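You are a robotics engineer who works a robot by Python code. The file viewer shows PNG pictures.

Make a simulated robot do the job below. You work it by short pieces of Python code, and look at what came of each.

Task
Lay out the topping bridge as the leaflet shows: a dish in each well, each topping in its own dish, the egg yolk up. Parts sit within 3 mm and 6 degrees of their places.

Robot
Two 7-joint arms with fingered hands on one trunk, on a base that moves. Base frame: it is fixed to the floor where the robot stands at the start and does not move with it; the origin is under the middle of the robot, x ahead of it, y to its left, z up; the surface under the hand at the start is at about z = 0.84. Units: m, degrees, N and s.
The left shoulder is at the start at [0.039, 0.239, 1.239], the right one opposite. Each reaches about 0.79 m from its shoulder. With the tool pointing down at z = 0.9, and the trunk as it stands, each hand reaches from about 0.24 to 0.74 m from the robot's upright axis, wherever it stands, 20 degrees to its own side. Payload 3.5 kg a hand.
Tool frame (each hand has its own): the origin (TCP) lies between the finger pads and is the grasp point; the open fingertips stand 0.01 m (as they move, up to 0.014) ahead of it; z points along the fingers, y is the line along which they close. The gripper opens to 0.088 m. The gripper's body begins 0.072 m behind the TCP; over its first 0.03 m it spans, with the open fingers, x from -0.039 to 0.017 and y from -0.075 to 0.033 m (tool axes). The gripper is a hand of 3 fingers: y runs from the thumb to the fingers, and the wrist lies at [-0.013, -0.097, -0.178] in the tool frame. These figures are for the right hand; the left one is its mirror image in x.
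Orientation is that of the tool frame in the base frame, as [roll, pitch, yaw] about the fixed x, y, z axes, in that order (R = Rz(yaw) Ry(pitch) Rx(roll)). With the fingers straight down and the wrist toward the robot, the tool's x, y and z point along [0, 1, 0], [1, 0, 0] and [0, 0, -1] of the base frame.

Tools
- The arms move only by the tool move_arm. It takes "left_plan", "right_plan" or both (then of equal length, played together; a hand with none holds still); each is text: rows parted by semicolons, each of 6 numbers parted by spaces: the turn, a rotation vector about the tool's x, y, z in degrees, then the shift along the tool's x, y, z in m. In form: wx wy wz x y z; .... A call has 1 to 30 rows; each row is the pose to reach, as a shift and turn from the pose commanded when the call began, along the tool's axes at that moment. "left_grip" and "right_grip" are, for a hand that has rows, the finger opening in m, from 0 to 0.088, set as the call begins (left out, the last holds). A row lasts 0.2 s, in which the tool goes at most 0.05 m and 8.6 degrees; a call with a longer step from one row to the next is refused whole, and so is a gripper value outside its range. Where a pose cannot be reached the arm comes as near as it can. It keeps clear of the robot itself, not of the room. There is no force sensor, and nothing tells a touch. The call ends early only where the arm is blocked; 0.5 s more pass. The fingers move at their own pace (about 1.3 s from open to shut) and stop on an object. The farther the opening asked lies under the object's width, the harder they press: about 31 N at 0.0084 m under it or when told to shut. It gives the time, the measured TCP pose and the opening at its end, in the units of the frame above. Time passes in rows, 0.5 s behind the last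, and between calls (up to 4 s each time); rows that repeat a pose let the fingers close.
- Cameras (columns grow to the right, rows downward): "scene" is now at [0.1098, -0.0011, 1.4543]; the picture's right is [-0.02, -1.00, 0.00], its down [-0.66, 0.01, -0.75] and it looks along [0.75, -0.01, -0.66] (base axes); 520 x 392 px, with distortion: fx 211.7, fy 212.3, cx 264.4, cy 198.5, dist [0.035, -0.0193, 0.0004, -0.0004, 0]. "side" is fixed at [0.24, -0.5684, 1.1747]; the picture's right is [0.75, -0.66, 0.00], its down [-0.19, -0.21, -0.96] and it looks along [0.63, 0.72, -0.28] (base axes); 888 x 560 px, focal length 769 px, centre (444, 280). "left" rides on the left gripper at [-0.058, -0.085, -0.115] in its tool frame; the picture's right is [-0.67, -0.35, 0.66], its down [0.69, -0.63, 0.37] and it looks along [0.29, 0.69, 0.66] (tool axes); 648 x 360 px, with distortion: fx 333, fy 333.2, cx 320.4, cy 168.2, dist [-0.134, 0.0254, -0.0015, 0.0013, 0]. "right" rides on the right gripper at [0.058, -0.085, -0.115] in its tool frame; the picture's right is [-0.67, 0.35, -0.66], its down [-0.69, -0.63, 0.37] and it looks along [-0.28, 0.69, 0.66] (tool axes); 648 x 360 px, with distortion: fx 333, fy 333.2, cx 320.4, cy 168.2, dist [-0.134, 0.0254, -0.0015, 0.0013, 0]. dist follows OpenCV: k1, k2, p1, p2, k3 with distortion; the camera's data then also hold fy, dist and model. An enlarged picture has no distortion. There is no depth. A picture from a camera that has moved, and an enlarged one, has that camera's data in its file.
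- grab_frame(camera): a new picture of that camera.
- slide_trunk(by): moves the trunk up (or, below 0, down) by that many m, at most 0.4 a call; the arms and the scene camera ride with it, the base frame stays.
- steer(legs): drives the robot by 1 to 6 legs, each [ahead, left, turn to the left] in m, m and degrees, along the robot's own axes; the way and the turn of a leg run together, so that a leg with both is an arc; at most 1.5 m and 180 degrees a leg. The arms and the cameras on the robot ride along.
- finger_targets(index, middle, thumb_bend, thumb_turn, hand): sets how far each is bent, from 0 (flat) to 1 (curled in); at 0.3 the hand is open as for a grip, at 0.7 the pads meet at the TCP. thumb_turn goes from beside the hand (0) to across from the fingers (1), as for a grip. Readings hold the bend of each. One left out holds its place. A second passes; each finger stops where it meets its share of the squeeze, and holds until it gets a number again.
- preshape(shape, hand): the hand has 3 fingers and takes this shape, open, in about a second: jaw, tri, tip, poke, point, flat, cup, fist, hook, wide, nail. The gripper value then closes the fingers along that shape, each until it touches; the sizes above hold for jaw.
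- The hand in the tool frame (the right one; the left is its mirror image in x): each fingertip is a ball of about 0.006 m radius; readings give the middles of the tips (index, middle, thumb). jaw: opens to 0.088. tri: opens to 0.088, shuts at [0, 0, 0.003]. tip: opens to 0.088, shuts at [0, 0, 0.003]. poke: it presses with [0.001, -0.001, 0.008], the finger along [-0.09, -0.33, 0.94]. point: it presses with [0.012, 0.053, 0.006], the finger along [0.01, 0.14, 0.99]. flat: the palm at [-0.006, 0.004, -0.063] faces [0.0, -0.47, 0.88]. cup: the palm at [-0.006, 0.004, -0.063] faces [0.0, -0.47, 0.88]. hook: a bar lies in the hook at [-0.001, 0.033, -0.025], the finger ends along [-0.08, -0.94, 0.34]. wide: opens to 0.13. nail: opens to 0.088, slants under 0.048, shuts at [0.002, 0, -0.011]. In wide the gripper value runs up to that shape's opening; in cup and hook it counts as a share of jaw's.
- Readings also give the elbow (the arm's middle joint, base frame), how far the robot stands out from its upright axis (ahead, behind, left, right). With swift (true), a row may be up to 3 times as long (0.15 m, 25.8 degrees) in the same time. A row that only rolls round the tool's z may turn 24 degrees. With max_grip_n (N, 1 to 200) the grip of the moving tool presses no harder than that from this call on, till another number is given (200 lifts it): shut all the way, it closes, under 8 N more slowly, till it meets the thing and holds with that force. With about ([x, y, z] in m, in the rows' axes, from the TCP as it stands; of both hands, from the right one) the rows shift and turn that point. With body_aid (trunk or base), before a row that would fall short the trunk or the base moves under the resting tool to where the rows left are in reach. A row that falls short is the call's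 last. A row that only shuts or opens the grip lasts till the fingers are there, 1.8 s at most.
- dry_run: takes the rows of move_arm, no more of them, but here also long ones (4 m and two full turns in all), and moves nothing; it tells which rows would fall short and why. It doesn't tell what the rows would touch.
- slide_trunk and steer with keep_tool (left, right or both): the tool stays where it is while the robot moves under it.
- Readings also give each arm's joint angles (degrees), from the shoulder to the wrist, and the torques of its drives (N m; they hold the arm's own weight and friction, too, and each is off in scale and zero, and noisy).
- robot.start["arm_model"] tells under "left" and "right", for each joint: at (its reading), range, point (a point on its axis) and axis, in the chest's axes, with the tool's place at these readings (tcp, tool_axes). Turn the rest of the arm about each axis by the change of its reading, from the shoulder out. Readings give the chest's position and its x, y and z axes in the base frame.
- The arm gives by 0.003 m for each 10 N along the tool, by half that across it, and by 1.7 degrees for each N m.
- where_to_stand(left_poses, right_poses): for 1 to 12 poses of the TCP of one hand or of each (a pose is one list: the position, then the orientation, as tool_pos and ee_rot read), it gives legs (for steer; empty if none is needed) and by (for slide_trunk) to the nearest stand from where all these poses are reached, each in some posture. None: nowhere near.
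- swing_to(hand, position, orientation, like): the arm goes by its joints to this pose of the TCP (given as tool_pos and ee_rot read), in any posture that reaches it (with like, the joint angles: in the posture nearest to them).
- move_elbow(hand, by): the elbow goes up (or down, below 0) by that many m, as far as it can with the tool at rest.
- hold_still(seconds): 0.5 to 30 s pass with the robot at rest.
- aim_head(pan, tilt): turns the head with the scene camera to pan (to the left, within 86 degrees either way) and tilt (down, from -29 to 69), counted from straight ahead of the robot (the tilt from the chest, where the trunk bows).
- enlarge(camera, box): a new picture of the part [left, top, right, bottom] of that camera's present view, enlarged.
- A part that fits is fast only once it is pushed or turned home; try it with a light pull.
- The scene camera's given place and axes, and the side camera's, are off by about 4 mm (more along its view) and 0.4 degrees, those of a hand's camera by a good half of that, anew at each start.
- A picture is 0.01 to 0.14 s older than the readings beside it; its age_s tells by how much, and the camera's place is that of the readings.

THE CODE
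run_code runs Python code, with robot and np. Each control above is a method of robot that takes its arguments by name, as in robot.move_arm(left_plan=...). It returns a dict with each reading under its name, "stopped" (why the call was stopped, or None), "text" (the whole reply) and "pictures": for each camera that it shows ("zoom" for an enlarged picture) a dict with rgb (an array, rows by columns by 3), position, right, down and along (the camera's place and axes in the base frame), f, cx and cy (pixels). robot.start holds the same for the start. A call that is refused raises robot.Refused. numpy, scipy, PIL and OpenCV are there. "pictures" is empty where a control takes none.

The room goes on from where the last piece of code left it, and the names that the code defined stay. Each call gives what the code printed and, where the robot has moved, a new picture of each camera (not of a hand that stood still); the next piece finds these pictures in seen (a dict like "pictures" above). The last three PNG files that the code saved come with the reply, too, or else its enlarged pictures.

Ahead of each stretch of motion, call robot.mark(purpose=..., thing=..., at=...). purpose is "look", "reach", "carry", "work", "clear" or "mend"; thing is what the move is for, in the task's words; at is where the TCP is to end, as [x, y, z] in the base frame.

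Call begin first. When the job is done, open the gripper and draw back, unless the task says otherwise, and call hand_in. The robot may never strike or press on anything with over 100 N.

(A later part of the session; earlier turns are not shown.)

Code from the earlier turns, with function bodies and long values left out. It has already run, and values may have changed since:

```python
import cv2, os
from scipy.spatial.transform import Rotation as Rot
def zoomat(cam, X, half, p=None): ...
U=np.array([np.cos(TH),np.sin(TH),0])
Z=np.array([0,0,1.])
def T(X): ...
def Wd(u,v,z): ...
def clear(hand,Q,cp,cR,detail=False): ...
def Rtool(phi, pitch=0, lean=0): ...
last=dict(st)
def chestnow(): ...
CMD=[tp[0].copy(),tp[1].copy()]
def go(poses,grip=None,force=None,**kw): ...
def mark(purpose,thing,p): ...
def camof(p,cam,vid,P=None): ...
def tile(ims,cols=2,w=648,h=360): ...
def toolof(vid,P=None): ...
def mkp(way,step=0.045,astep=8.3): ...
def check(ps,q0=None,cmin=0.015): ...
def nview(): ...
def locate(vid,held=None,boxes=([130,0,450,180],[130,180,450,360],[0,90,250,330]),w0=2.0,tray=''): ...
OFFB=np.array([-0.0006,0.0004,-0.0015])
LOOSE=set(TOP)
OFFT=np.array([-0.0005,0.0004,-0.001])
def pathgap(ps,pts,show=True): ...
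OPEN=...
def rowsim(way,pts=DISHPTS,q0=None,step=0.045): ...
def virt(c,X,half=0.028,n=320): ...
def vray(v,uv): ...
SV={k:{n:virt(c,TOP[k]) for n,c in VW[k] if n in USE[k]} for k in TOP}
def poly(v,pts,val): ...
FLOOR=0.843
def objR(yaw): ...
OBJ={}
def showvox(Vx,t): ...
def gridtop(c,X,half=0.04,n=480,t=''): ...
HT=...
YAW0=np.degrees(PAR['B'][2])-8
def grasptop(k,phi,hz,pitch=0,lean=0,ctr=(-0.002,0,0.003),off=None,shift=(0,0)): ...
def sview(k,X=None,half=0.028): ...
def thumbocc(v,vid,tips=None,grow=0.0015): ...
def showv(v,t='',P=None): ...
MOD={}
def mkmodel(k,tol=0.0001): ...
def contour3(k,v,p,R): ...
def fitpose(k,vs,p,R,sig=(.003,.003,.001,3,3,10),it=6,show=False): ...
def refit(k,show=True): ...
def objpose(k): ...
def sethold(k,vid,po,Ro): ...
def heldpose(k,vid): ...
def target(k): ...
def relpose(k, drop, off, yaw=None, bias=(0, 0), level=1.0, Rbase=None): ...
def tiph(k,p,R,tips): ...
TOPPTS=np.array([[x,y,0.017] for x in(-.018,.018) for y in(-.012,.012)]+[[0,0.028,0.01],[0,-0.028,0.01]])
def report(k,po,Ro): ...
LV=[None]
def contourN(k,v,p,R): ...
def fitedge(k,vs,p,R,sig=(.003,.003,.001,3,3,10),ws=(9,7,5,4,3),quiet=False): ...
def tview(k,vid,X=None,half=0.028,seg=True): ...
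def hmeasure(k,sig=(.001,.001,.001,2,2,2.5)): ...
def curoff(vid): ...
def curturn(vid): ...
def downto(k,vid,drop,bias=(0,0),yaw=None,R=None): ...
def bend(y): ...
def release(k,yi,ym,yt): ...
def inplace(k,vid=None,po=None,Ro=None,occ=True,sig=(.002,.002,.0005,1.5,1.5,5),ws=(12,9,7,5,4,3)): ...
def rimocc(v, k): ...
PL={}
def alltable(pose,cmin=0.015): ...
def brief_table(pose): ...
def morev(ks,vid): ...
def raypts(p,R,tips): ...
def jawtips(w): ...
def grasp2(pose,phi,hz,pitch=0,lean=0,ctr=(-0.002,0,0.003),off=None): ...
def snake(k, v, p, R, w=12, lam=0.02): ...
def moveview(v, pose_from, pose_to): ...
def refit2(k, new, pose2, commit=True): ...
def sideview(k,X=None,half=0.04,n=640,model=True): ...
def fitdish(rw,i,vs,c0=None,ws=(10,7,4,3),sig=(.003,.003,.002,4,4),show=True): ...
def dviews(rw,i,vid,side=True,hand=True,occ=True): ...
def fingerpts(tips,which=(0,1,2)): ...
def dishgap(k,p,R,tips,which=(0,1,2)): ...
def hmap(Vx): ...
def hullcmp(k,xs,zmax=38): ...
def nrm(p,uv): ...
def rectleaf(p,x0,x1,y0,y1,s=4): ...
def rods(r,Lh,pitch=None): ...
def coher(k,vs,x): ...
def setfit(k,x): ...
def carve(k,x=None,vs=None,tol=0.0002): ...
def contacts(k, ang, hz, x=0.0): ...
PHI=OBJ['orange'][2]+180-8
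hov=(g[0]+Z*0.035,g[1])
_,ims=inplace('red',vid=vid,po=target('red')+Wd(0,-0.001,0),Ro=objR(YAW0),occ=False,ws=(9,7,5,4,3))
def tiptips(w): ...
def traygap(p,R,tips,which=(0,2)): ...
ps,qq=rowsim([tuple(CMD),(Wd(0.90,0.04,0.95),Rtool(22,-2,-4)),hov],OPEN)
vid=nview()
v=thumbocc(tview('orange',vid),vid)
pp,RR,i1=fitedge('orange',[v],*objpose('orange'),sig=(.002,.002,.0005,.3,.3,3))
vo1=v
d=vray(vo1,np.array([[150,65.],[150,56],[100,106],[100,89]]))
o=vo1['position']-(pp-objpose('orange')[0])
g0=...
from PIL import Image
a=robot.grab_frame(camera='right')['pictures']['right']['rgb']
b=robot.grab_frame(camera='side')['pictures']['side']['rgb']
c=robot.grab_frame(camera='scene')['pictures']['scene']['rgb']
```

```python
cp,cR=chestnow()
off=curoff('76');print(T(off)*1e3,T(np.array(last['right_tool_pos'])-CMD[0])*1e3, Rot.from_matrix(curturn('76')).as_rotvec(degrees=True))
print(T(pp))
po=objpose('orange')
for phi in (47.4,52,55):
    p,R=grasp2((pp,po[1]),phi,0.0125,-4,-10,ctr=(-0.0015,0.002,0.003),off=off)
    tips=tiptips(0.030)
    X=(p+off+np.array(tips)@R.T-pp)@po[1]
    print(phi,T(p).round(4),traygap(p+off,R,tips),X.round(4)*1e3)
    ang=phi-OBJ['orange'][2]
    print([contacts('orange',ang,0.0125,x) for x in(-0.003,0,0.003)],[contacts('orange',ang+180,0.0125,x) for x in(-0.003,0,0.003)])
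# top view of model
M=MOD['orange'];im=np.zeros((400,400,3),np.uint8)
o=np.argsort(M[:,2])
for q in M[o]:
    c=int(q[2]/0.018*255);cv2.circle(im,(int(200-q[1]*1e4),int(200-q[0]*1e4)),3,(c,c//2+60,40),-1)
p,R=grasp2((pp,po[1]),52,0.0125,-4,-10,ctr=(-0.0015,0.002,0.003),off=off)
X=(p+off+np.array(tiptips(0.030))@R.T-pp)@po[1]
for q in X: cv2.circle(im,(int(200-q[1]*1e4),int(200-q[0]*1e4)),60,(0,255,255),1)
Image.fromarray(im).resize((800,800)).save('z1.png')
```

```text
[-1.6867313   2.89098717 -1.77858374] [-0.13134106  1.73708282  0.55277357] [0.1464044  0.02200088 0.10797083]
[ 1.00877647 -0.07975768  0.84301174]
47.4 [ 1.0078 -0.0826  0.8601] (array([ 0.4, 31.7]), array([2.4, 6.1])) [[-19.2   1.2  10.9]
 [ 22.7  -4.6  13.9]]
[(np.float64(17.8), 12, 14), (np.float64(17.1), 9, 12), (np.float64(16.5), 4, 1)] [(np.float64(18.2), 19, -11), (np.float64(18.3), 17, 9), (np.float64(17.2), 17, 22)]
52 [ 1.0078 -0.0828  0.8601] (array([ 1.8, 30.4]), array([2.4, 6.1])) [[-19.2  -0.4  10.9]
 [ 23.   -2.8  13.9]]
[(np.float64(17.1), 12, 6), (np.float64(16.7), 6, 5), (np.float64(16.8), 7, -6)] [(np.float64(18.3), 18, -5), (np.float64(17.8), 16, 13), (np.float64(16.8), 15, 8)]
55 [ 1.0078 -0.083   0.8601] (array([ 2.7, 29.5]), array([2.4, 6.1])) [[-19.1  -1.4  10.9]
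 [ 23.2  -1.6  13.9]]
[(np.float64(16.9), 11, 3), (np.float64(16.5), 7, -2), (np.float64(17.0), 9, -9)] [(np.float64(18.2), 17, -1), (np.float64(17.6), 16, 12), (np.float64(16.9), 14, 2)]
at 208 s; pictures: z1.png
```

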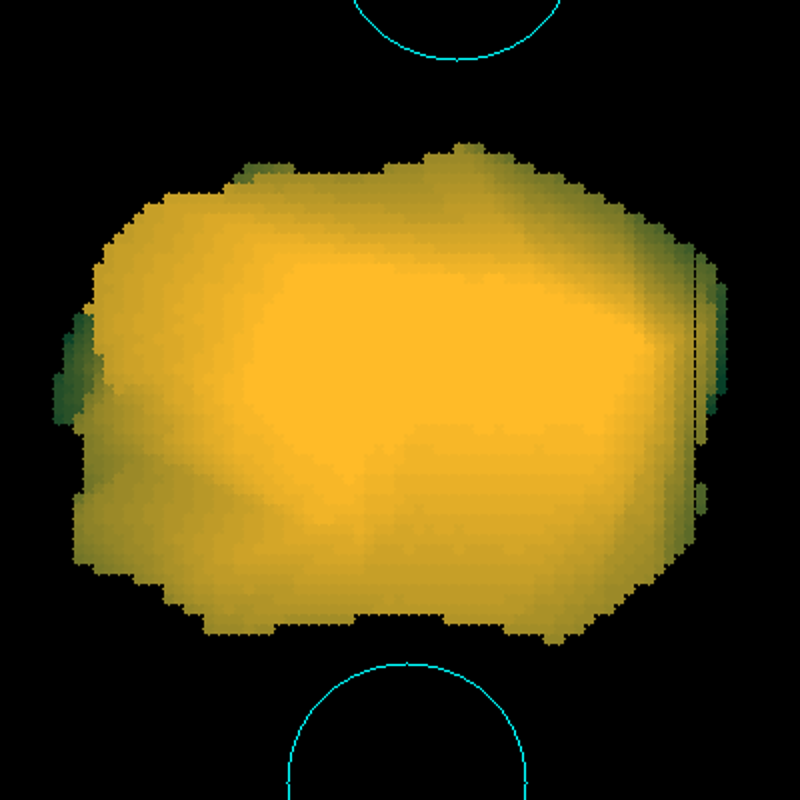

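```python
off=0.7*curoff('76')+0.3*OFFT
pg,Rg=grasp2((pp,po[1]),53,0.0125,-4,-10,ctr=(-0.0015,0.0023,0.003),off=off)
mark('reach','orange topping',pg)
ps=mkp([tuple(CMD),(pg+Z*0.02,Rg),(pg+Z*0.010,Rg)],step=0.02)
assert check(ps);go(ps,grip=0.030,force=3)
vid=nview();ob=locate(vid,w0=3.0)
v=thumbocc(tview('orange',vid,pp+Z*0.008,seg=False),vid)
p2,R2,ims=fitedge('orange',[v],pp,po[1],sig=(.002,.002,.0003,.3,.3,1.5))
p,R=toolof(vid);tips=np.array(last['right_fingertips'])[[0,2]]
print(((p+tips@R.T-p2)@R2*1e3).round(1),traygap(p-Z*0.010-(p2-pp),R,tips))
tile(ims+[zoomat('side',pp+Z*0.015,0.04)['rgb']],2,640,640).save('z1.png')
```

```text
3 rows; pred q [-44.  44.  51.  73.  86. -57. -15.] sw -16 jm 20 {'back': 0.023, 'table': 0.021} every row is in reach
t 209.2 stop None | TCP(uvz) [ 1.0071 -0.0811  0.868 ] phi 52.9 zax [ 0.097 -0.164 -0.982] w 0.0297 | q [-43.6, 44.2, 50.7, 73.0, 86.6, -56.7, -15.3] elb [ 0.683 -0.253  1.11 ] chest z 1.2372
EXTRA {"right joints allow a turn about the tool's z of": [160.0, -50.0]}
   err mm [-0.1  1.3 -1.9] deg [ 0.24 -0.12  0.01] swivel -16 leaf 0.149 tips [[0.0004, 0.0216, 0.0026], [-0.0082, -0.0028, -0.0381], [0.0, -0.0222, 0.0025]]
view 77 [-0.1 -0.  -0.   0.  -0.1 -0. ] n 5 med 0.3 inl 1.0 | true-cmd uvz [-1.   0.7 -2.8] [ 0.16  0.1  -0.08] {}
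  edge fit orange d(uvz) mm [ 0.1 -1.7 -0. ] rot [-0.  -0.   0.2] | n 150 med 0.14 mean 0.01 sd [0.3 0.2 0.3] [0.3 0.3 1. ]
[[-19.7  -1.1  20. ]
 [ 24.   -2.6  23.3]] (array([ 2. , 30.6]), array([1.4, 5.5]))
at 209 s; pictures: scene, right, side, z1.png
```

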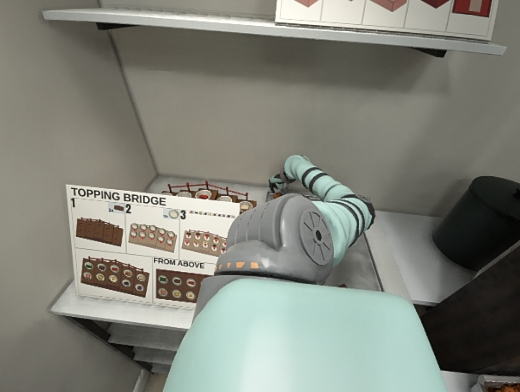

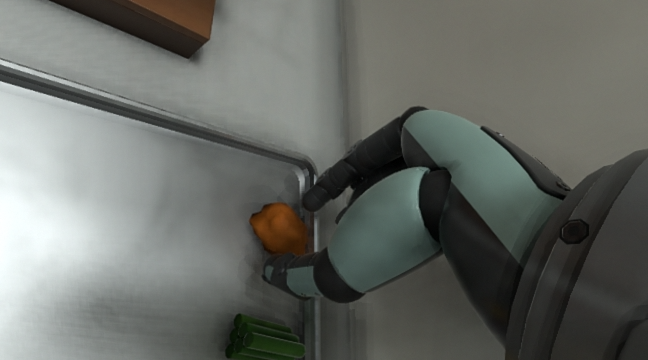

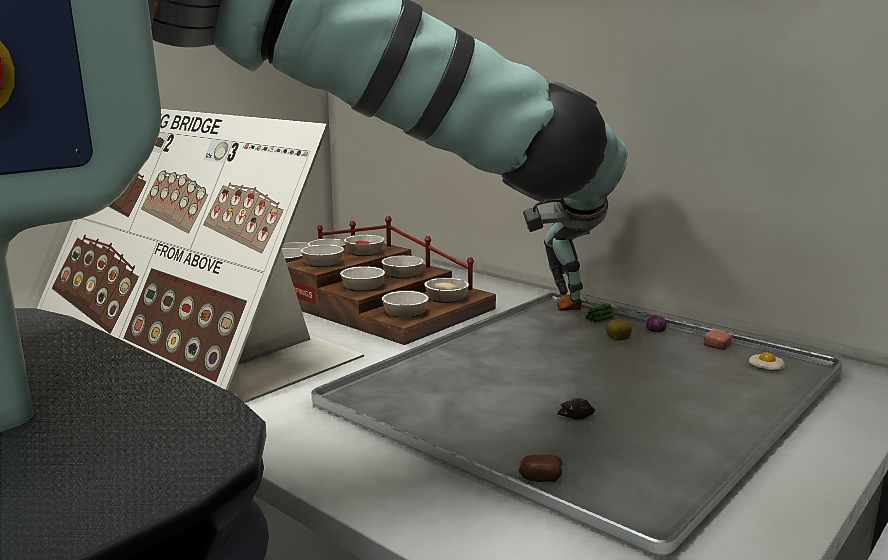

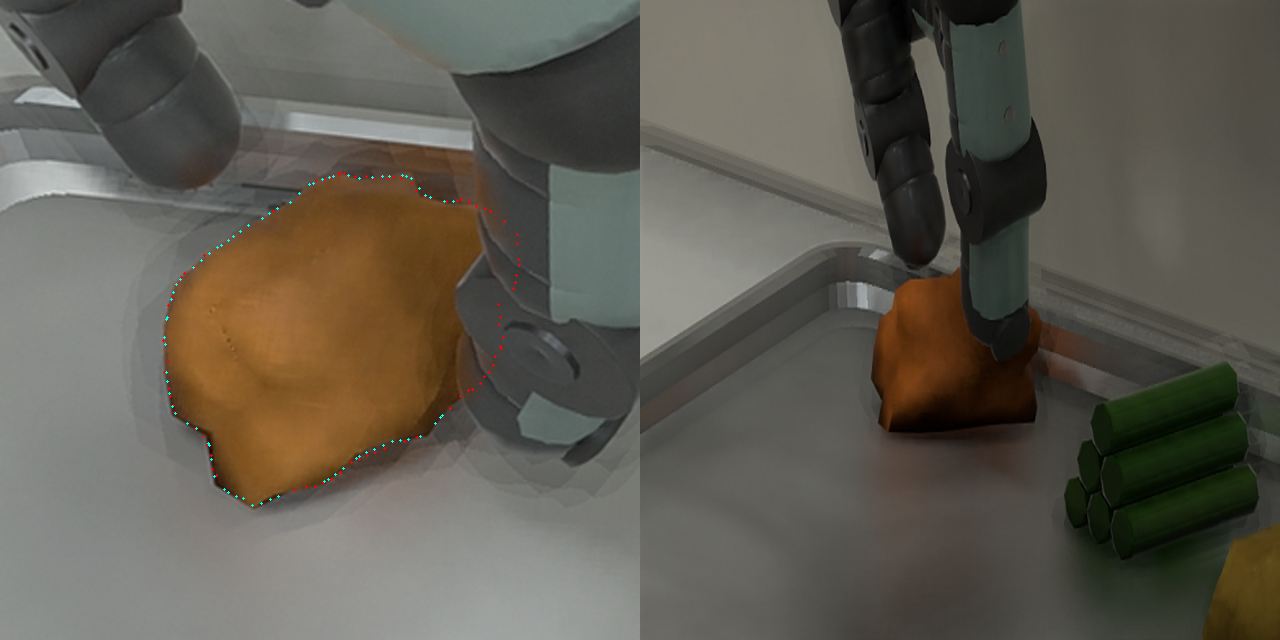

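```python
p1=CMD[0]-Z*0.0092;mark('reach','orange topping',p1)
go([(CMD[0]-Z*0.0055,CMD[1]),(p1,CMD[1])])
go([tuple(CMD)],grip=0.0,force=3)
vid=nview();ob=locate(vid,w0=3.0)
v=thumbocc(tview('orange',vid,p2+Z*0.008,seg=False),vid)
p3,R3,ims=fitedge('orange',[v],p2,R2,sig=(.002,.002,.0004,1,1,3))
sethold('orange',vid,p3,R3)
p,R=toolof(vid);tips=np.array(last['right_fingertips'])[[0,2]]
print(((p+tips@R.T-p3)@R3*1e3).round(1))
tile(ims+[zoomat('side',pp+Z*0.015,0.04)['rgb']],2,640,640).save('z1.png')
```

```text
t 209.9 stop None | TCP(uvz) [ 1.0056 -0.0826  0.8597] phi 52.9 zax [ 0.096 -0.162 -0.982] w 0.0297 | q [-42.6, 43.8, 50.2, 71.8, 86.1, -55.8, -16.6] elb [ 0.679 -0.25   1.101] chest z 1.2372
EXTRA {"right joints allow a turn about the tool's z of": [160.0, -50.0]}
   err mm [-1.6 -0.2 -1. ] deg [ 0.16 -0.02  0.1 ] swivel -16 leaf 0.147 tips [[0.0004, 0.0216, 0.0026], [-0.0082, -0.0028, -0.0381], [0.0, -0.0222, 0.0025]]
t 211.0 stop None | TCP(uvz) [ 1.0062 -0.0813  0.8615] phi 52.9 zax [ 0.096 -0.162 -0.982] w 0.0152 | q [-42.7, 43.8, 50.2, 71.9, 86.2, -55.9, -16.5] elb [ 0.679 -0.25   1.101] chest z 1.2371
EXTRA {"right joints allow a turn about the tool's z of": [160.0, -50.0]}
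   err mm [-1.1  1.1  0.8] deg [ 0.16 -0.02  0.1 ] swivel -16 leaf 0.148 tips [[0.0001, 0.0153, 0.0045], [-0.0069, -0.0031, -0.0431], [-0.0005, -0.0159, 0.0029]]
view 78 [ 0.4  0.   0.1 -0.1  0.3  0.1] n 4 med 0.41 inl 1.0 | true-cmd uvz [-1.7  1.4 -1.4] [ 0.09  0.09 -0.03] {}
  edge fit orange d(uvz) mm [-1.  -1.   0.1] rot [ 0.2 -0.6  1.1] | n 106 med 0.21 mean -0.13 sd [0.4 0.2 0.4] [1.  0.9 1.8]
in hand: base centre [-0.   1.5 16.4] a-axis angle -177.3 up [-0.165 -0.081 -0.983]
[[-14.8  -1.2  10.6]
 [ 16.1  -2.8  14.7]]
at 211 s; pictures: scene, right, side, z1.png
```

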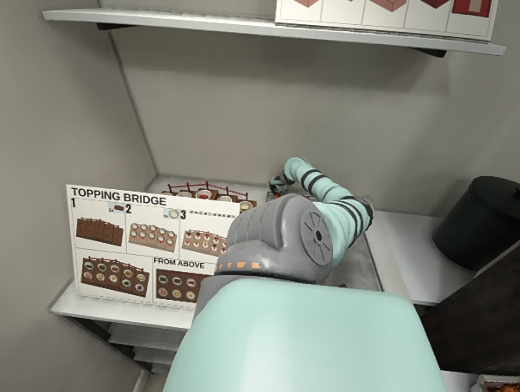

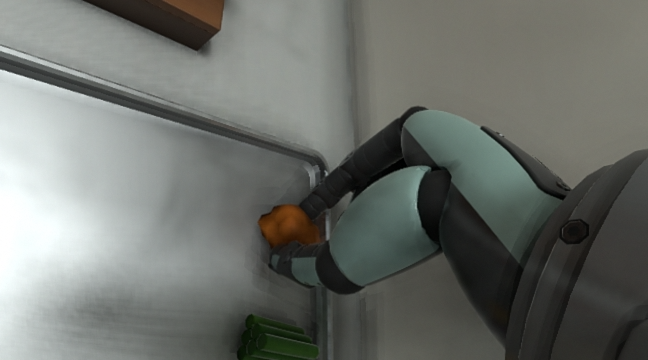

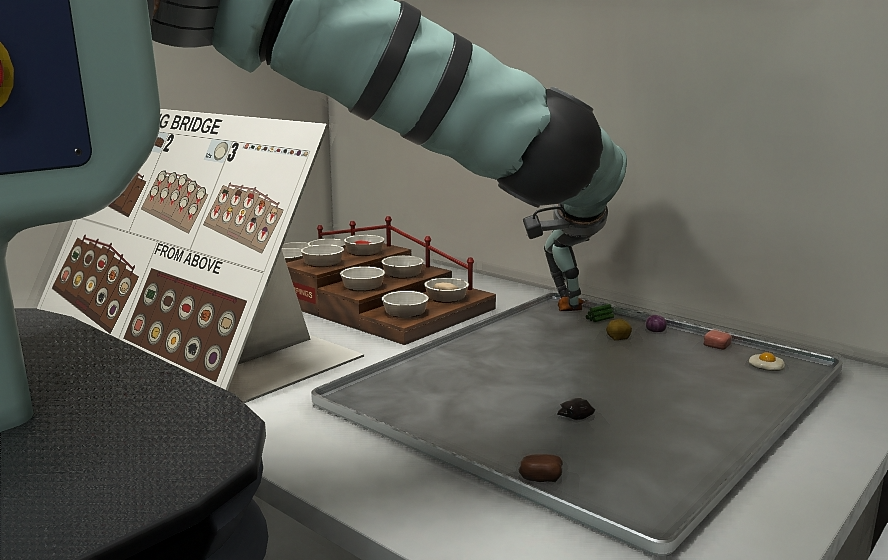

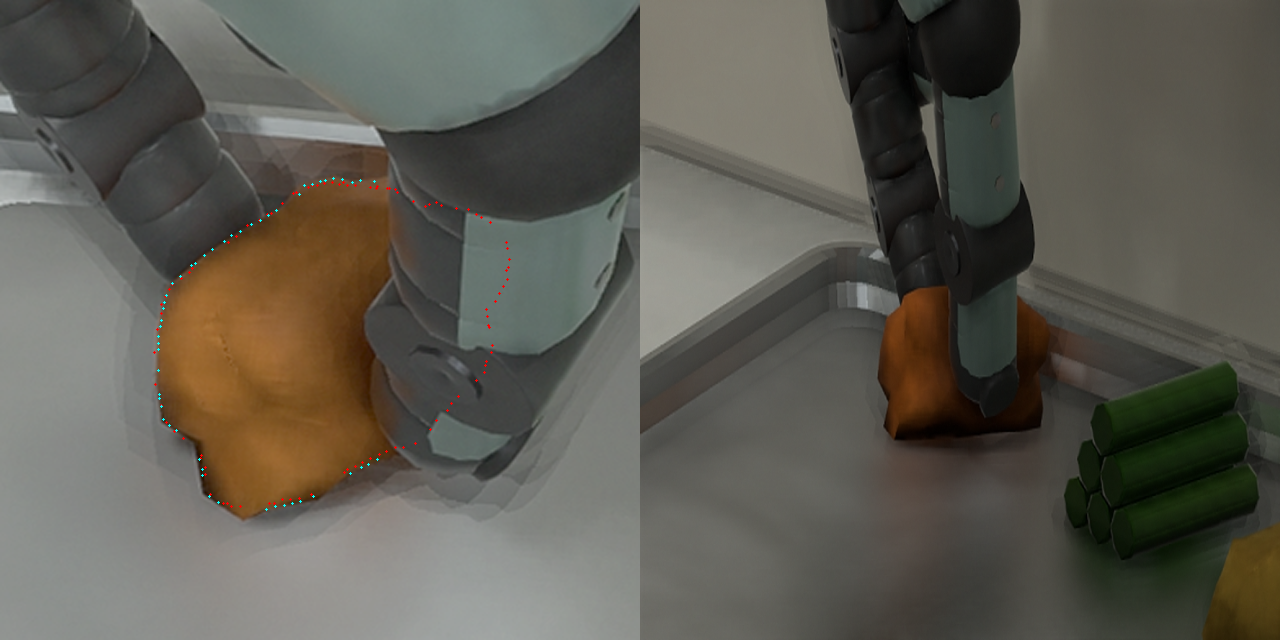

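```python
LOOSE.discard('orange');cp,cR=chestnow()
pr,Rr=relpose('orange',0.016,OFFB)
print(T(pr),T(Rr[:,1]),T(Rr[:,2]))
print(brief_table((pr,Rr)))
R0=CMD[1];p0=CMD[0]
def Rturn(R,deg): return Rot.from_euler('z',deg,degrees=True).as_matrix()@R
tot=Rot.from_matrix(Rr@R0.T).as_rotvec(degrees=True);print(tot)
def Rmid(f): return Rot.from_rotvec(tot*f,degrees=True).as_matrix()@R0
way=[tuple(CMD),(p0+Z*0.022-U*0.002,R0),(Wd(0.975,-0.07,0.925),Rmid(0.15)),(Wd(0.915,-0.01,0.955),Rmid(0.5)),(Wd(0.895,0.08,0.955),Rmid(0.87)),(pr+Z*0.016,Rr),(pr,Rr)]
ps,qq=rowsim(way,TOPPTS)
print(qq.round(0));print((pathgap(ps,TOPPTS,False)*1e3).round(0))
D=clear('right',qq,cp,cR,True);print({k:(v*1e3).round(0).tolist() for k,v in D.items() if v.min()<0.06})
```

```text
[0.89528598 0.11492771 0.91359902] [-0.99519594  0.05559315 -0.08058814] [ 0.08858877  0.16092745 -0.98298239]
-45:l18 j12 -35:l29 j23 -22:l42 j24 -14:b46 j20 -7:b46 j17 5:b46 j10 15:b46 j5 q4=56
[ -0.94957478   0.0646689  123.76534601]
17 rows q [ -13.   68.   24.   56.  142. -125.  -89.] sw -17 leaf [154, 159, 162, 163, 163, 163, 161, 159, 152, 144, 135, 125, 114, 99, 76, 56, 48] {'back': 0.028} gap 0.026
[[ -46.   45.   52.   75.   88.  -58.  -14.]
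 [ -48.   45.   54.   79.   95.  -62.  -21.]
 [ -50.   44.   56.   82.  101.  -66.  -27.]
 [ -51.   44.   57.   84.  107.  -70.  -34.]
 [ -51.   45.   58.   85.  112.  -74.  -39.]
 [ -51.   46.   58.   86.  116.  -78.  -44.]
 [ -51.   47.   57.   87.  121.  -82.  -49.]
 [ -50.   49.   57.   86.  124.  -87.  -53.]
 [ -48.   51.   55.   84.  128.  -91.  -58.]
 [ -46.   54.   53.   82.  132.  -96.  -62.]
 [ -43.   57.   51.   80.  135. -100.  -66.]
 [ -40.   60.   47.   77.  138. -105.  -70.]
 [ -36.   64.   44.   74.  141. -110.  -74.]
 [ -31.   67.   39.   70.  144. -115.  -77.]
 [ -23.   70.   32.   64.  145. -120.  -82.]
 [ -15.   70.   25.   58.  145. -125.  -87.]
 [ -13.   68.   24.   56.  142. -125.  -89.]]
[21. 44. 59. 68. 77. 83. 80. 60. 36. 52. 52. 52. 40. 40. 26. 10. -8.]
{'leaf': [154.0, 159.0, 162.0, 163.0, 163.0, 163.0, 161.0, 159.0, 152.0, 144.0, 135.0, 125.0, 114.0, 99.0, 76.0, 56.0, 48.0], 'back': [28.0, 45.0, 67.0, 87.0, 95.0, 95.0, 95.0, 91.0, 85.0, 79.0, 73.0, 67.0, 61.0, 55.0, 49.0, 46.0, 46.0], 'table': [36.0, 59.0, 74.0, 83.0, 92.0, 98.0, 103.0, 106.0, 106.0, 106.0, 106.0, 106.0, 106.0, 106.0, 98.0, 82.0, 64.0]}
at 211 s; pictures: none, as the robot has not moved
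```

```python
assert check(ps)
mark('carry','orange topping',pr);go(ps)
vid=hmeasure('orange')
```

```text
17 rows; pred q [ -13.   68.   24.   56.  142. -125.  -89.] sw -17 jm 15 {'leaf': 0.048, 'back': 0.028, 'table': 0.036} every row is in reach
t 215.5 stop None | TCP(uvz) [0.8959 0.1155 0.9127] phi 176.8 zax [ 0.085  0.156 -0.984] w 0.0001 | q [-13.6, 68.5, 23.9, 56.4, 143.0, -124.1, -89.6] elb [ 0.756 -0.092  1.139] chest z 1.2372
EXTRA {"right joints allow a turn about the tool's z of": [310.0, -120.0]}
   err mm [ 0.6  0.6 -0.9] deg [-0.17  0.31  0.05] swivel -15 leaf 0.050 tips [[0.0012, 0.0028, 0.0033], [-0.0075, -0.0036, -0.0443], [0.0004, -0.0059, 0.0018]]
view 79 [-0.8 -0.9  0.8 -0.1  0.9 -2.5] n 549 med 0.25 inl 0.97 | true-cmd uvz [ 0.5 -0.1 -2.1] [-0.21  0.18  0.15] {'sB0': [0.7, 0.3], 'sB1': [-0.8, 0.9], 'sB2': [0.9, -0.9], 'sB3': [-0.4, 0.0], 'sB4': [1.0, -0.4], 'sF0': [-0.6, 0.2], 'sF1': [0.6, 0.2], 'sF3': [1.1, -1.2], 'sF4': [-0.4, -0.7]}
  edge fit orange d(uvz) mm [ 0.8 -0.1 -0.6] rot [ 0.2 -0.3  0.3] | n 13 med 0.33 mean 0.15 sd [0.6 0.9 0.8] [2.  2.  2.5]
in hand: base centre [ 0.2  0.7 17. ] a-axis angle -177.0 up [-0.162 -0.076 -0.984]
>> orange off target (uvz mm) [ 1.8 -0.6 14.8] yaw 0.2 up [-0.001 -0.     1.   ]
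tip h [10.3 59.1 12.6] gap [16.8 54.2 13.1]
at 216 s; pictures: scene, right, side, z1.png
```

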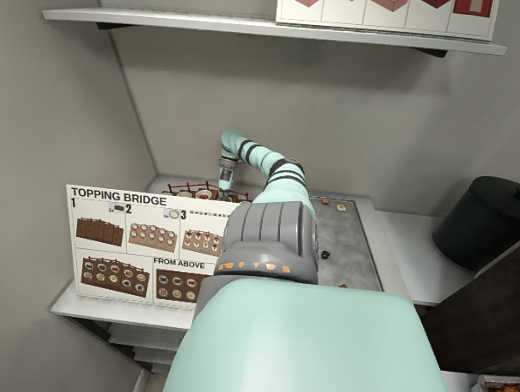

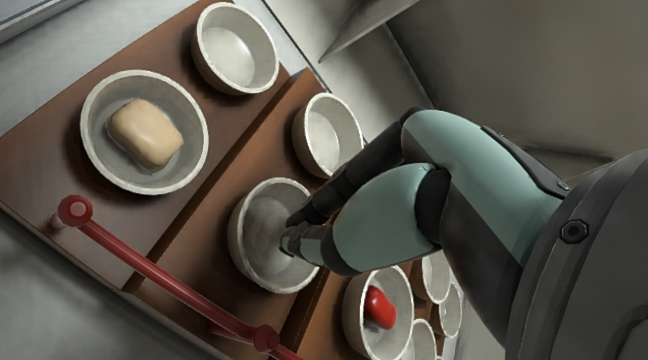

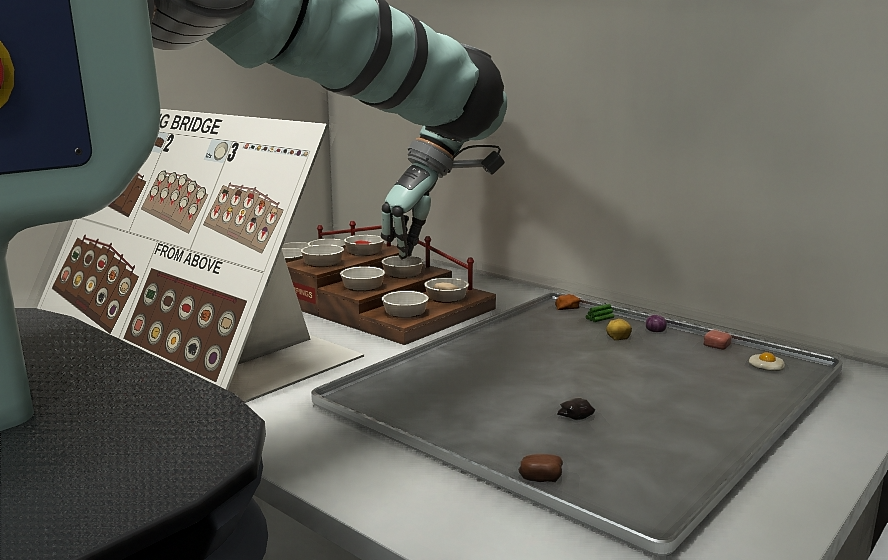

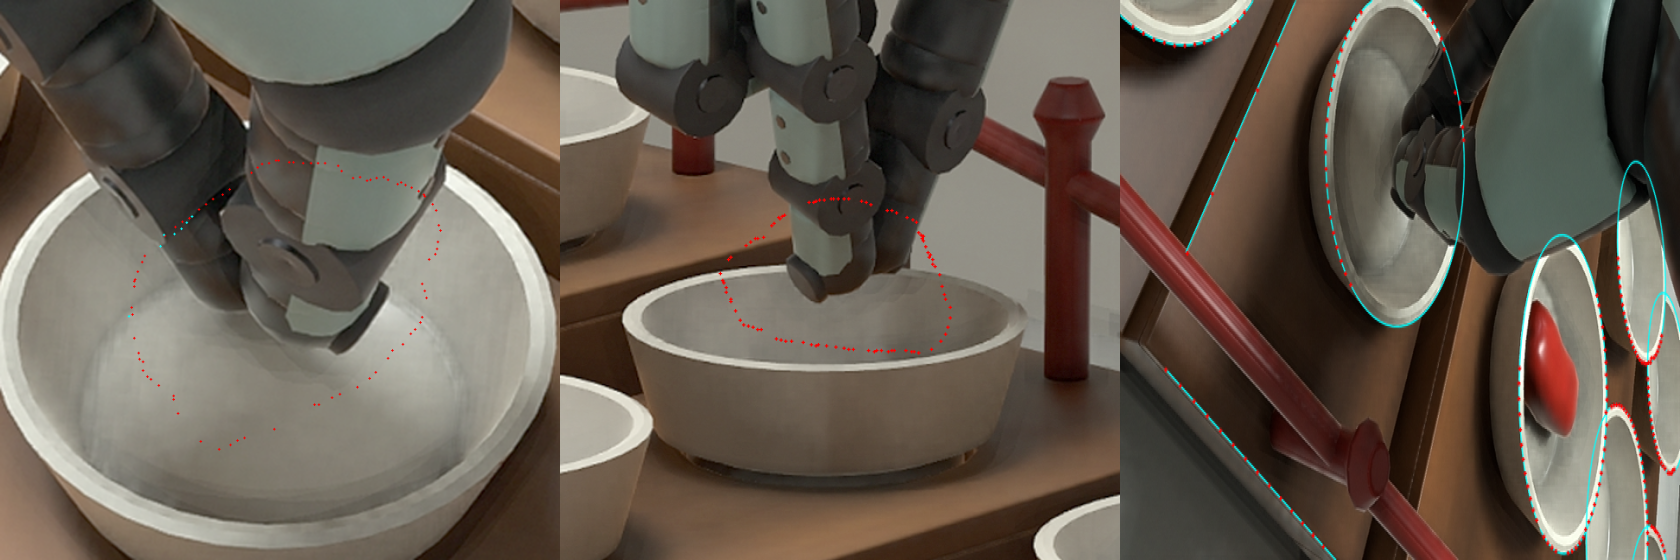

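```python
LOOSE.add('orange')
_,ims1=inplace('beige','79',*PL['beige'],occ=False)
_,ims2=inplace('red','79',*PL['red'],occ=False)
zs=zoomat('side',pp+Z*0.008,0.035)
tile(ims1+ims2+[np.clip(255*(zs['rgb']/255.)**0.7,0,255).astype(np.uint8)],3,600,600).save('z1.png')
```

```text
  edge fit beige d(uvz) mm [-0.2 -0.6 -0.2] rot [ 0.1  0.7 -0.5] | n 169 med 0.24 mean 0.12 sd [0.3 0.1 0.4] [1.3 1.3 1.3]
>> beige off target (uvz mm) [-0.2 -0.5 -0.2] yaw 3.2 up [ 0.017 -0.003  1.   ]
  edge fit red d(uvz) mm [-1.9  0.6  0.2] rot [ 0.7 -0.4 -3.7] | n 109 med 0.19 mean -0.04 sd [0.4 0.7 0.5] [1.3 1.4 1.3]
>> red off target (uvz mm) [-2.   0.6 -0.1] yaw -2.6 up [-0.011  0.001  1.   ]
at 216 s; pictures: z1.png
```

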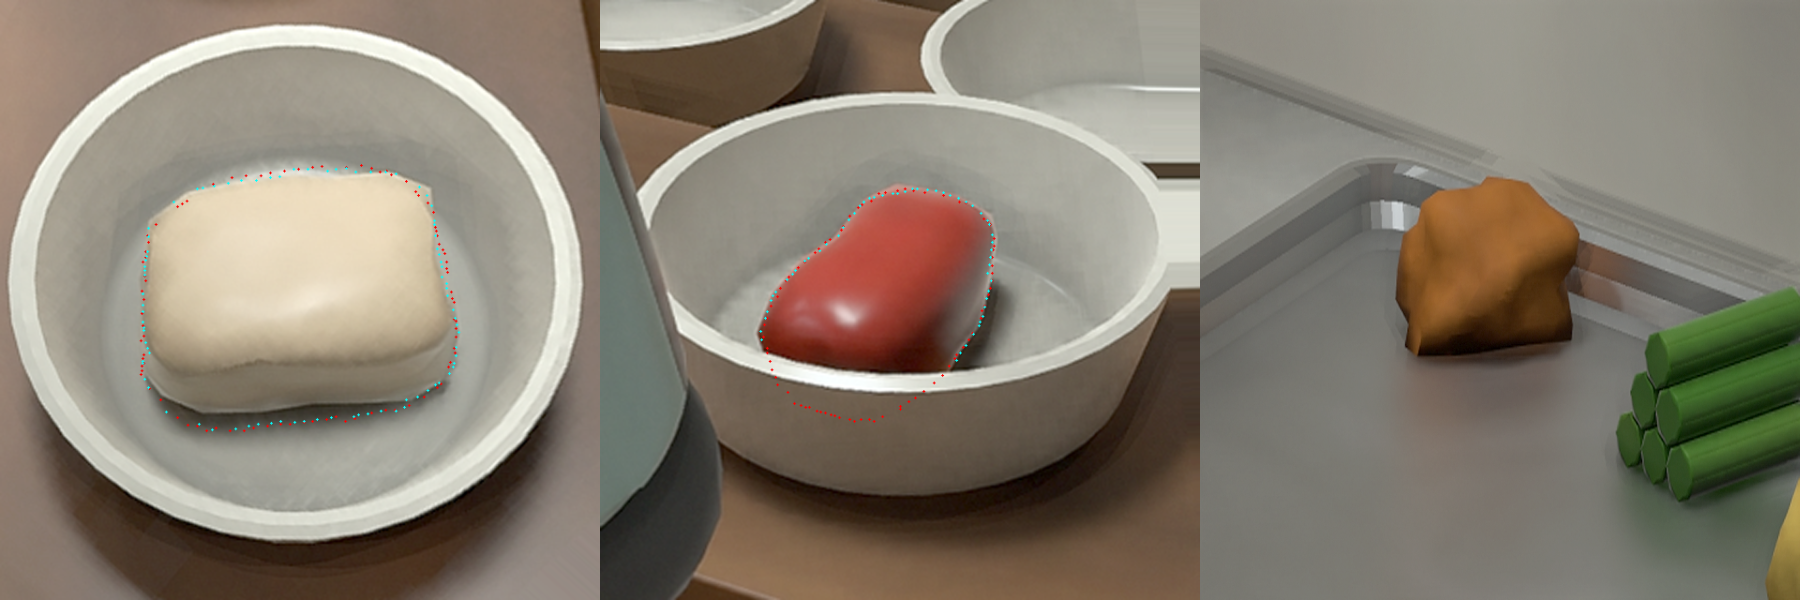

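```python
FV={'beige':[rimocc(tview('beige','79',target('beige')+Z*0.008,seg=False,half=0.032),'beige') or None],'red':[]}
v=tview('beige','79',target('beige')+Z*0.008,seg=False,half=0.032);rimocc(v,'beige');FV['beige']=[v]
v=tview('red','79',target('red')+Z*0.008,seg=False,half=0.032);rimocc(v,'red');FV['red']=[v]
vs=virt(camof(zoomat('side',pp+Z*0.008,0.032),'side',None),pp+Z*0.008,0.028);vs['X']=pp+Z*0.008
old=SV['orange']['side']
pA,RA,imA=fitedge('orange',[old],*objpose('orange'),sig=(.002,.002,.0001,.2,.2,3))
pB,RB,imB=fitedge('orange',[vs],p3,R3,sig=(.003,.003,.0001,.2,.2,8),ws=(16,12,9,7,5,4,3))
def yawof(R): a=T(R[:,0]);return np.degrees(np.arctan2(a[1],a[0]))
print(T(pA),yawof(RA),T(pB),yawof(RB))
tile(imA+imB,2,700,700).save('z1.png')
tile([np.clip(255*(v['rgb']/255.)**0.6,0,255).astype(np.uint8) for v in SV['orange'].values()],5,380,380).save('z2.png')
```

```text
edge fit orange d(uvz) mm [0.6 0.5 0. ] rot [-0.  -0.   0.3] | n 209 med 0.09 mean -0.10 sd [0.3 0.3 0.1] [0.2 0.2 1.5]
  edge fit orange d(uvz) mm [2.8 6.2 0. ] rot [0.  0.  1.9] | n 212 med 0.10 mean -0.05 sd [0.3 0.3 0.1] [0.2 0.2 1.6]
[ 1.00958182 -0.07982303  0.84300794] -124.4108475371029 [ 1.01080286 -0.07631433  0.84309084] -121.54488083177961
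at 216 s; pictures: z1.png, z2.png
```

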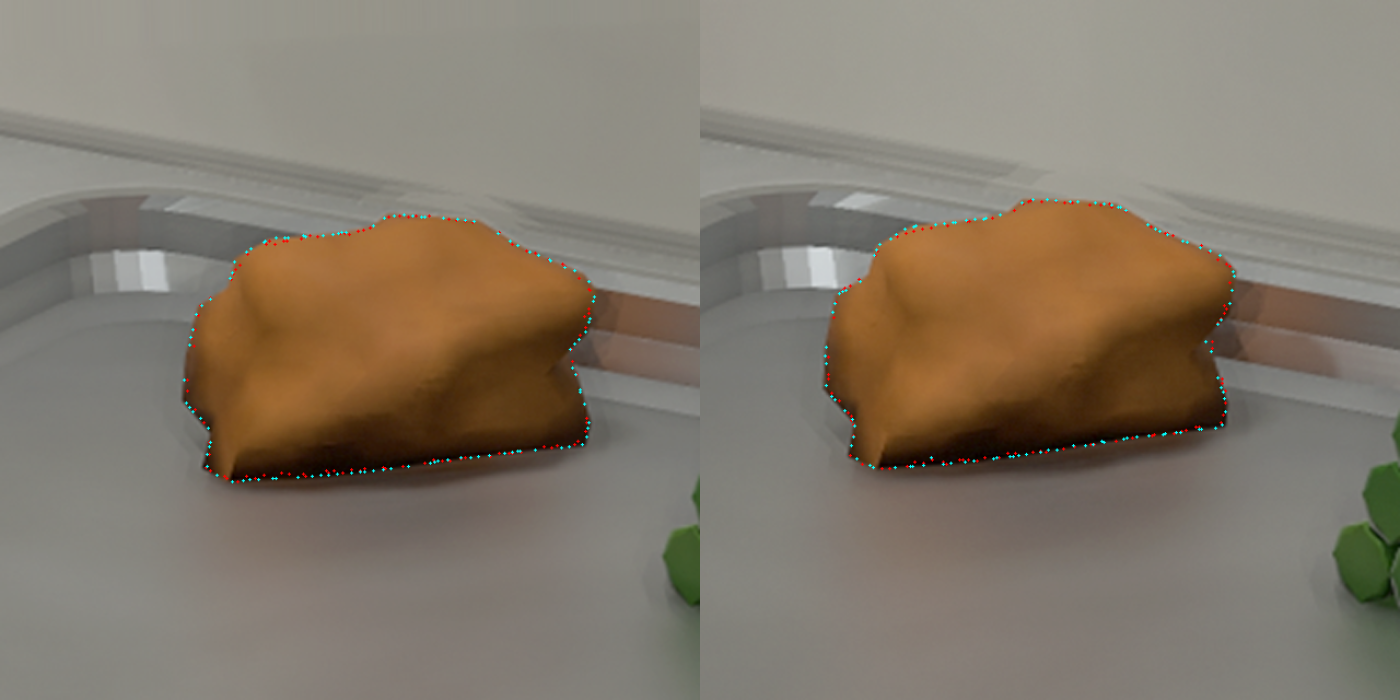

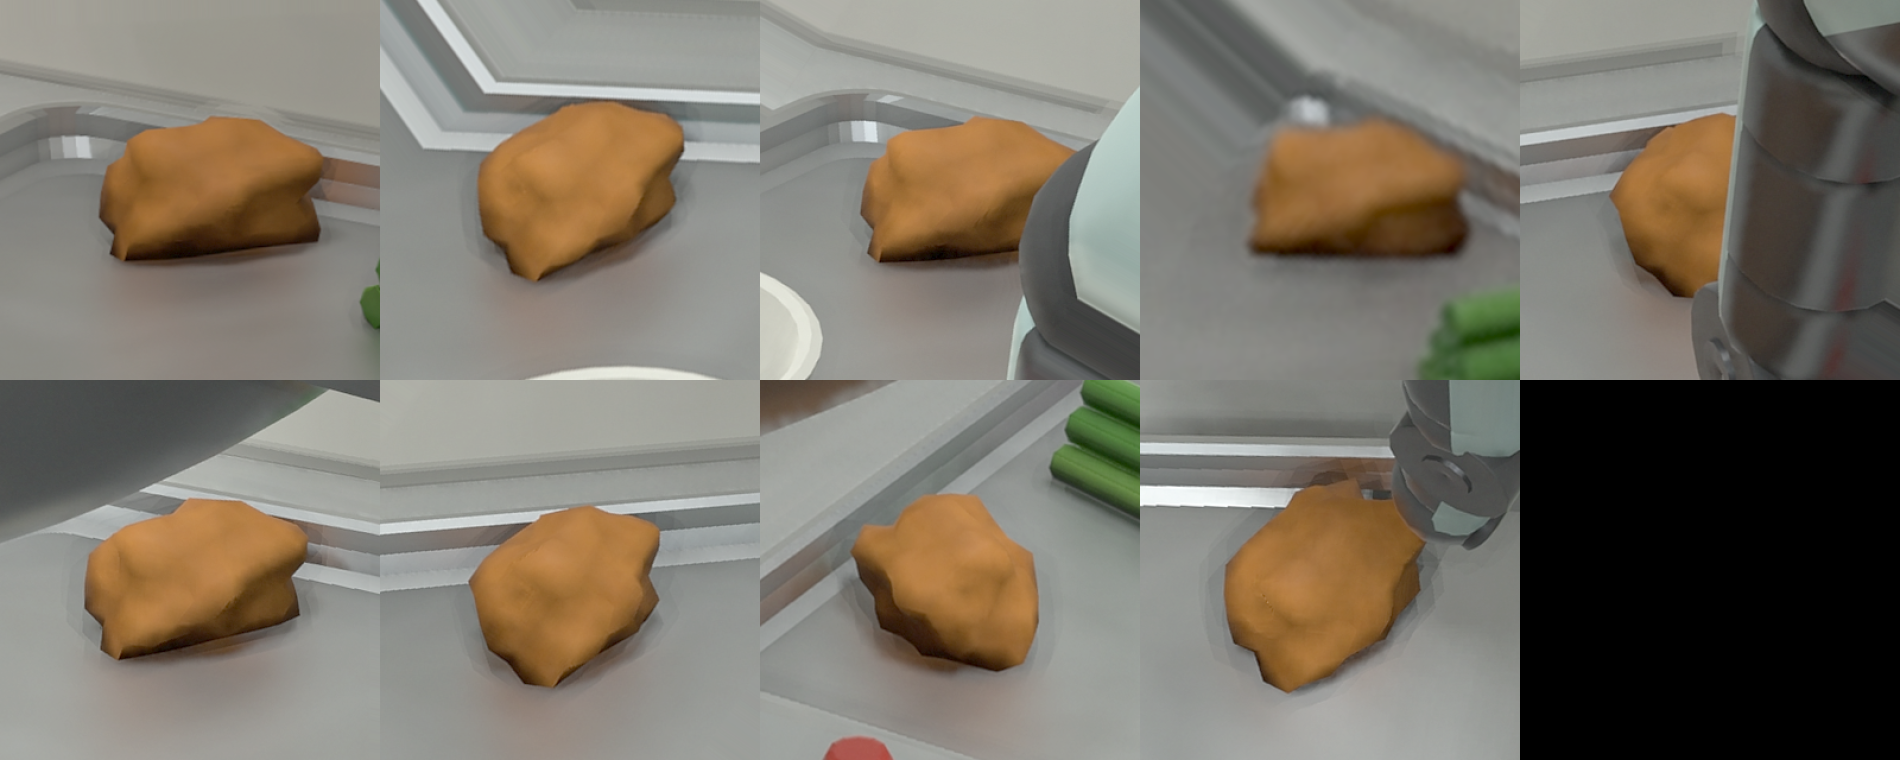

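```python
po=(pB-(pA-objpose('orange')[0])*np.array([1,1,0]),objR(yawof(RB)-0.3));po[0][2]=FLOOR;print(T(po[0]),yawof(po[1]))
for phi in (58,61,64,67):
  for pitch,lean in ((0,-10),(0,-5),(2,-10)):
    p,R=grasp2(po,phi,0.0098,pitch,lean,ctr=(-0.0005,0.002,0.003),off=np.zeros(3))
    tips=tiptips(0.030);X=(p+np.array(tips)@R.T-po[0])@po[1]
    print(phi,pitch,lean,traygap(p,R,tips),(X*1e3).round(1).tolist())
  ang=phi-yawof(po[1])
  print('   ',[tuple(float(a) for a in contacts('orange',ang,0.0098,x)) for x in(-0.003,0,0.003)],[tuple(float(a) for a in contacts('orange',ang+180,0.0098,x)) for x in(-0.003,0,0.003)])
for phi in(61,64,67):
  for pitch,lean in ((0,-10),(0,-5),(0,0)):
    p,R=grasp2(po,phi,0.0098,pitch,lean,ctr=(-0.0005,0.002,0.003));print(phi,pitch,lean,'pick',brief_table((p,R)))
    p2_,R2_=grasp2((target('orange')+Z*0.004,None),phi-yawof(po[1])+0.3,0.0098,pitch,lean,ctr=(0,0,0.003));print('      place',brief_table((p2_,R2_)),dishgap('orange',p2_+OFFT,R2_,tiptips(0.024),which=(0,2)))
```

```text
[ 1.0101874  -0.07680928  0.843     ] -121.84488083177959
58 0 -10 (array([ 1.1, 25.8]), array([1.5, 1.6])) [[-19.2, -0.4, 9.7], [23.2, -0.6, 9.7]]
58 0 -5 (array([ 1.4, 25.9]), array([1.5, 1.5])) [[-19.2, -0.4, 9.8], [23.2, -0.6, 9.8]]
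58 2 -10 (array([ 1.2, 25.7]), array([2.3, 0.6])) [[-19.2, -0.4, 10.4], [23.2, -0.6, 8.9]]
    [(17.0, 1.0, 5.0), (16.5, 0.0, 0.0), (17.0, 0.0, -10.0)] [(18.5, 10.0, 2.0), (17.8, 2.0, 12.0), (17.0, 2.0, 3.0)]
61 0 -10 (array([ 2.2, 24.8]), array([1.5, 1.6])) [[-19.2, -1.4, 9.7], [23.2, 0.7, 9.7]]
61 0 -5 (array([ 2.5, 24.9]), array([1.5, 1.5])) [[-19.2, -1.5, 9.8], [23.2, 0.7, 9.8]]
61 2 -10 (array([ 2.3, 24.6]), array([2.3, 0.6])) [[-19.1, -1.4, 10.4], [23.2, 0.7, 8.9]]
    [(16.9, 0.0, 7.0), (16.8, 0.0, -10.0), (17.4, 0.0, -9.0)] [(18.3, 4.0, 2.0), (17.5, 3.0, 14.0), (17.2, 3.0, -2.0)]
64 0 -10 (array([ 3.2, 23.7]), array([1.5, 1.6])) [[-19.1, -2.4, 9.7], [23.1, 1.9, 9.7]]
64 0 -5 (array([ 3.5, 23.8]), array([1.5, 1.5])) [[-19.0, -2.5, 9.8], [23.1, 1.9, 9.8]]
64 2 -10 (array([ 3.3, 23.5]), array([2.3, 0.6])) [[-19.0, -2.4, 10.4], [23.1, 1.9, 8.9]]
    [(16.7, 0.0, 2.0), (17.0, 0.0, -15.0), (17.9, 0.0, -18.0)] [(18.0, 3.0, 5.0), (17.4, 1.0, 5.0), (17.6, 1.0, -3.0)]
67 0 -10 (array([ 4.3, 22.6]), array([1.5, 1.6])) [[-18.9, -3.4, 9.7], [23.0, 3.1, 9.7]]
67 0 -5 (array([ 4.6, 22.7]), array([1.5, 1.5])) [[-18.9, -3.4, 9.8], [23.0, 3.1, 9.8]]
67 2 -10 (array([ 4.4, 22.4]), array([2.3, 0.6])) [[-18.9, -3.4, 10.4], [23.0, 3.1, 8.9]]
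    [(16.4, 0.0, -2.0), (17.2, 0.0, -18.0), (18.4, 0.0, -15.0)] [(17.6, 2.0, 3.0), (17.3, 2.0, -3.0), (17.9, 3.0, -3.0)]
61 0 -10 pick -46:b30 j38 -36:b30 j33 -27:b30 j29 -14:b30 j23 -2:b30 j18 5:b30 j15 14:b30 j12 30:b30 j7 31:b30 j7 39:b30 j3 q4=68
      place -44:l-2 j7 -35:l7 j16 -28:l12 j21 -15:l22 j16 -5:b29 j11 8:b29 j3 q4=42 [-1.3 -1.3]
61 0 -5 pick -49:b29 j40 -33:b29 j32 -23:b29 j28 -15:b29 j25 -4:b29 j20 4:b29 j17 11:b29 j15 27:b29 j10 35:b29 j3 q4=62
      place -44:l-9 j3 -35:l-2 j12 -22:l8 j19 -13:l15 j15 -5:l21 j11 9:b30 j3 9:b30 j3 q4=39 [-1.3 -1.3]
61 0 0 pick -43:b28 j38 -34:b28 j34 -24:b28 j30 -15:b28 j26 -8:b28 j23 4:b28 j19 23:b28 j12 30:b28 j3 q4=55
      place -39:l-12 j4 -34:l-9 j8 -26:l-2 j15 -15:l6 j16 -4:l13 j11 9:l22 j3 10:l23 j3 q4=36 [-1.3 -1.3]
64 0 -10 pick -47:b33 j39 -35:b33 j33 -22:b33 j27 -15:b33 j24 -5:b33 j19 5:b33 j15 11:b33 j13 28:b33 j8 29:b33 j8 q4=66
      place -43:l-4 j5 -35:l3 j13 -28:l9 j19 -15:l19 j15 -4:l26 j10 7:b29 j3 q4=40 [-1.3 -1.3]
64 0 -5 pick -49:b31 j40 -34:b31 j33 -23:b31 j28 -16:b31 j25 -3:b31 j20 5:b31 j17 25:b31 j11 33:b31 j3 q4=60
      place -40:l-8 j4 -36:l-5 j9 -27:l2 j16 -15:l11 j16 -5:l19 j11 9:l28 j3 9:l28 j3 q4=38 [-1.3 -1.3]
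64 0 0 pick -43:b30 j38 -34:b30 j34 -25:b30 j31 -13:b30 j26 -1:b30 j22 6:b30 j19 21:b30 j11 q4=53
      place -34:l-10 j6 -24:l-3 j14 -15:l4 j16 -4:l12 j11 8:l20 j3 10:l22 j3 q4=35 [-1.3 -1.3]
67 0 -10 pick -48:b35 j39 -35:b35 j33 -26:b35 j29 -16:b35 j24 -2:b35 j19 5:b35 j16 26:b35 j9 35:b35 j3 q4=64
      place -41:l-5 j4 -35:l0 j11 -27:l6 j17 -14:l16 j14 -4:l23 j9 7:b28 j3 q4=39 [-1.3 -1.3]
67 0 -5 pick -49:b33 j41 -34:b33 j33 -23:b33 j29 -17:b33 j26 -2:b33 j21 4:b33 j18 22:b33 j13 31:b33 j3 q4=58
      place -34:l-6 j7 -26:l0 j14 -14:l9 j15 -4:l16 j11 9:l26 j3 9:l26 j3 q4=37 [-1.3 -1.3]
67 0 0 pick -44:b32 j39 -34:b32 j35 -25:b32 j31 -12:b32 j26 -2:b32 j23 5:b32 j21 19:b32 j11 19:b32 j11 q4=50
      place -32:l-10 j5 -25:l-4 j12 -15:l2 j16 -5:l9 j12 8:l19 j4 q4=35 [-1.3 -1.3]
at 216 s; pictures: none, as the robot has not moved
```

```python
cp,cR=chestnow()
off=Wd(-0.0008,0.0012,-0.002)-Wd(0,0,0)
pg,Rg=grasp2(po,60.5,0.0098,0,-12,ctr=(-0.0005,0.002,0.003),off=off)
R0=CMD[1];tot=Rot.from_matrix(Rg@R0.T).as_rotvec(degrees=True)
way=[tuple(CMD),(CMD[0]+Z*0.02,R0),(Wd(0.897,0.07,0.955),Rmid(0.17)),(Wd(0.925,-0.015,0.95),Rmid(0.52)),(Wd(0.985,-0.07,0.922),Rmid(0.88)),(pg+Z*0.032,Rg),(pg+Z*0.013,Rg)]
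ps,qq=rowsim(way,OPEN);print((pathgap(ps,OPEN,False)*1e3).round(0))
assert check(ps)
mark('mend','orange topping',pg);go(ps,grip=0.030,force=3)
vid=nview();ob=locate(vid,w0=3.0)
v=thumbocc(tview('orange',vid,po[0]+Z*0.008,seg=False),vid)
p2,R2,ims=fitedge('orange',[v],*po,sig=(.002,.002,.0003,.3,.3,1.5))
p,R=toolof(vid);tips=np.array(last['right_fingertips'])[[0,2]]
print(((p+tips@R.T-p2)@R2*1e3).round(1),traygap(p-Z*0.013-(p2-po[0]),R,tips))
tile(ims+[zoomat('side',pp+Z*0.015,0.04)['rgb']],2,640,640).save('z1.png')
```

```text
17 rows q [-43.  42.  52.  72.  93. -53. -30.] sw -17 leaf [59, 77, 100, 115, 125, 134, 143, 150, 156, 159, 160, 161, 161, 160, 158, 154, 150] {'back': 0.03} gap 0.016
[ 3. 16. 41. 41. 41. 40. 56. 55. 53. 30. 23. 81. 75. 67. 32. 12. -6.]
17 rows; pred q [-43.  42.  52.  72.  93. -53. -30.] sw -17 jm 16 {'leaf': 0.059, 'back': 0.03, 'table': 0.025} every row is in reach
t 219.8 stop None | TCP(uvz) [ 1.0085 -0.0808  0.8721] phi 60.3 zax [ 0.176 -0.1   -0.979] w 0.0284 | q [-43.0, 42.0, 52.8, 72.0, 92.9, -54.5, -30.8] elb [ 0.671 -0.253  1.102] chest z 1.2387
EXTRA {"right joints allow a turn about the tool's z of": [180.0, -60.0]}
   err mm [-0.6 -1.6  1.5] deg [0.04 0.3  0.2 ] swivel -18 leaf 0.152 tips [[-0.0002, 0.0212, 0.0038], [-0.0068, -0.0021, -0.0395], [0.0001, -0.0221, 0.0035]]
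view 80 [-0.7 -0.1 -0.3  0.2 -0.6 -0.2] n 7 med 0.12 inl 1.0 | true-cmd uvz [-1.8 -0.6 -0.5] [ 0.06  0.27 -0.03] {}
  edge fit orange d(uvz) mm [0.4 0.2 0. ] rot [ 0.  -0.   0.6] | n 148 med 0.14 mean -0.03 sd [0.3 0.2 0.3] [0.3 0.3 1. ]
[[-16.7  -0.9  23.3]
 [ 26.6   0.   23.6]] (array([ 3.2, 27. ]), array([2.1, 2.5]))
at 220 s; pictures: scene, right, side, z1.png
```

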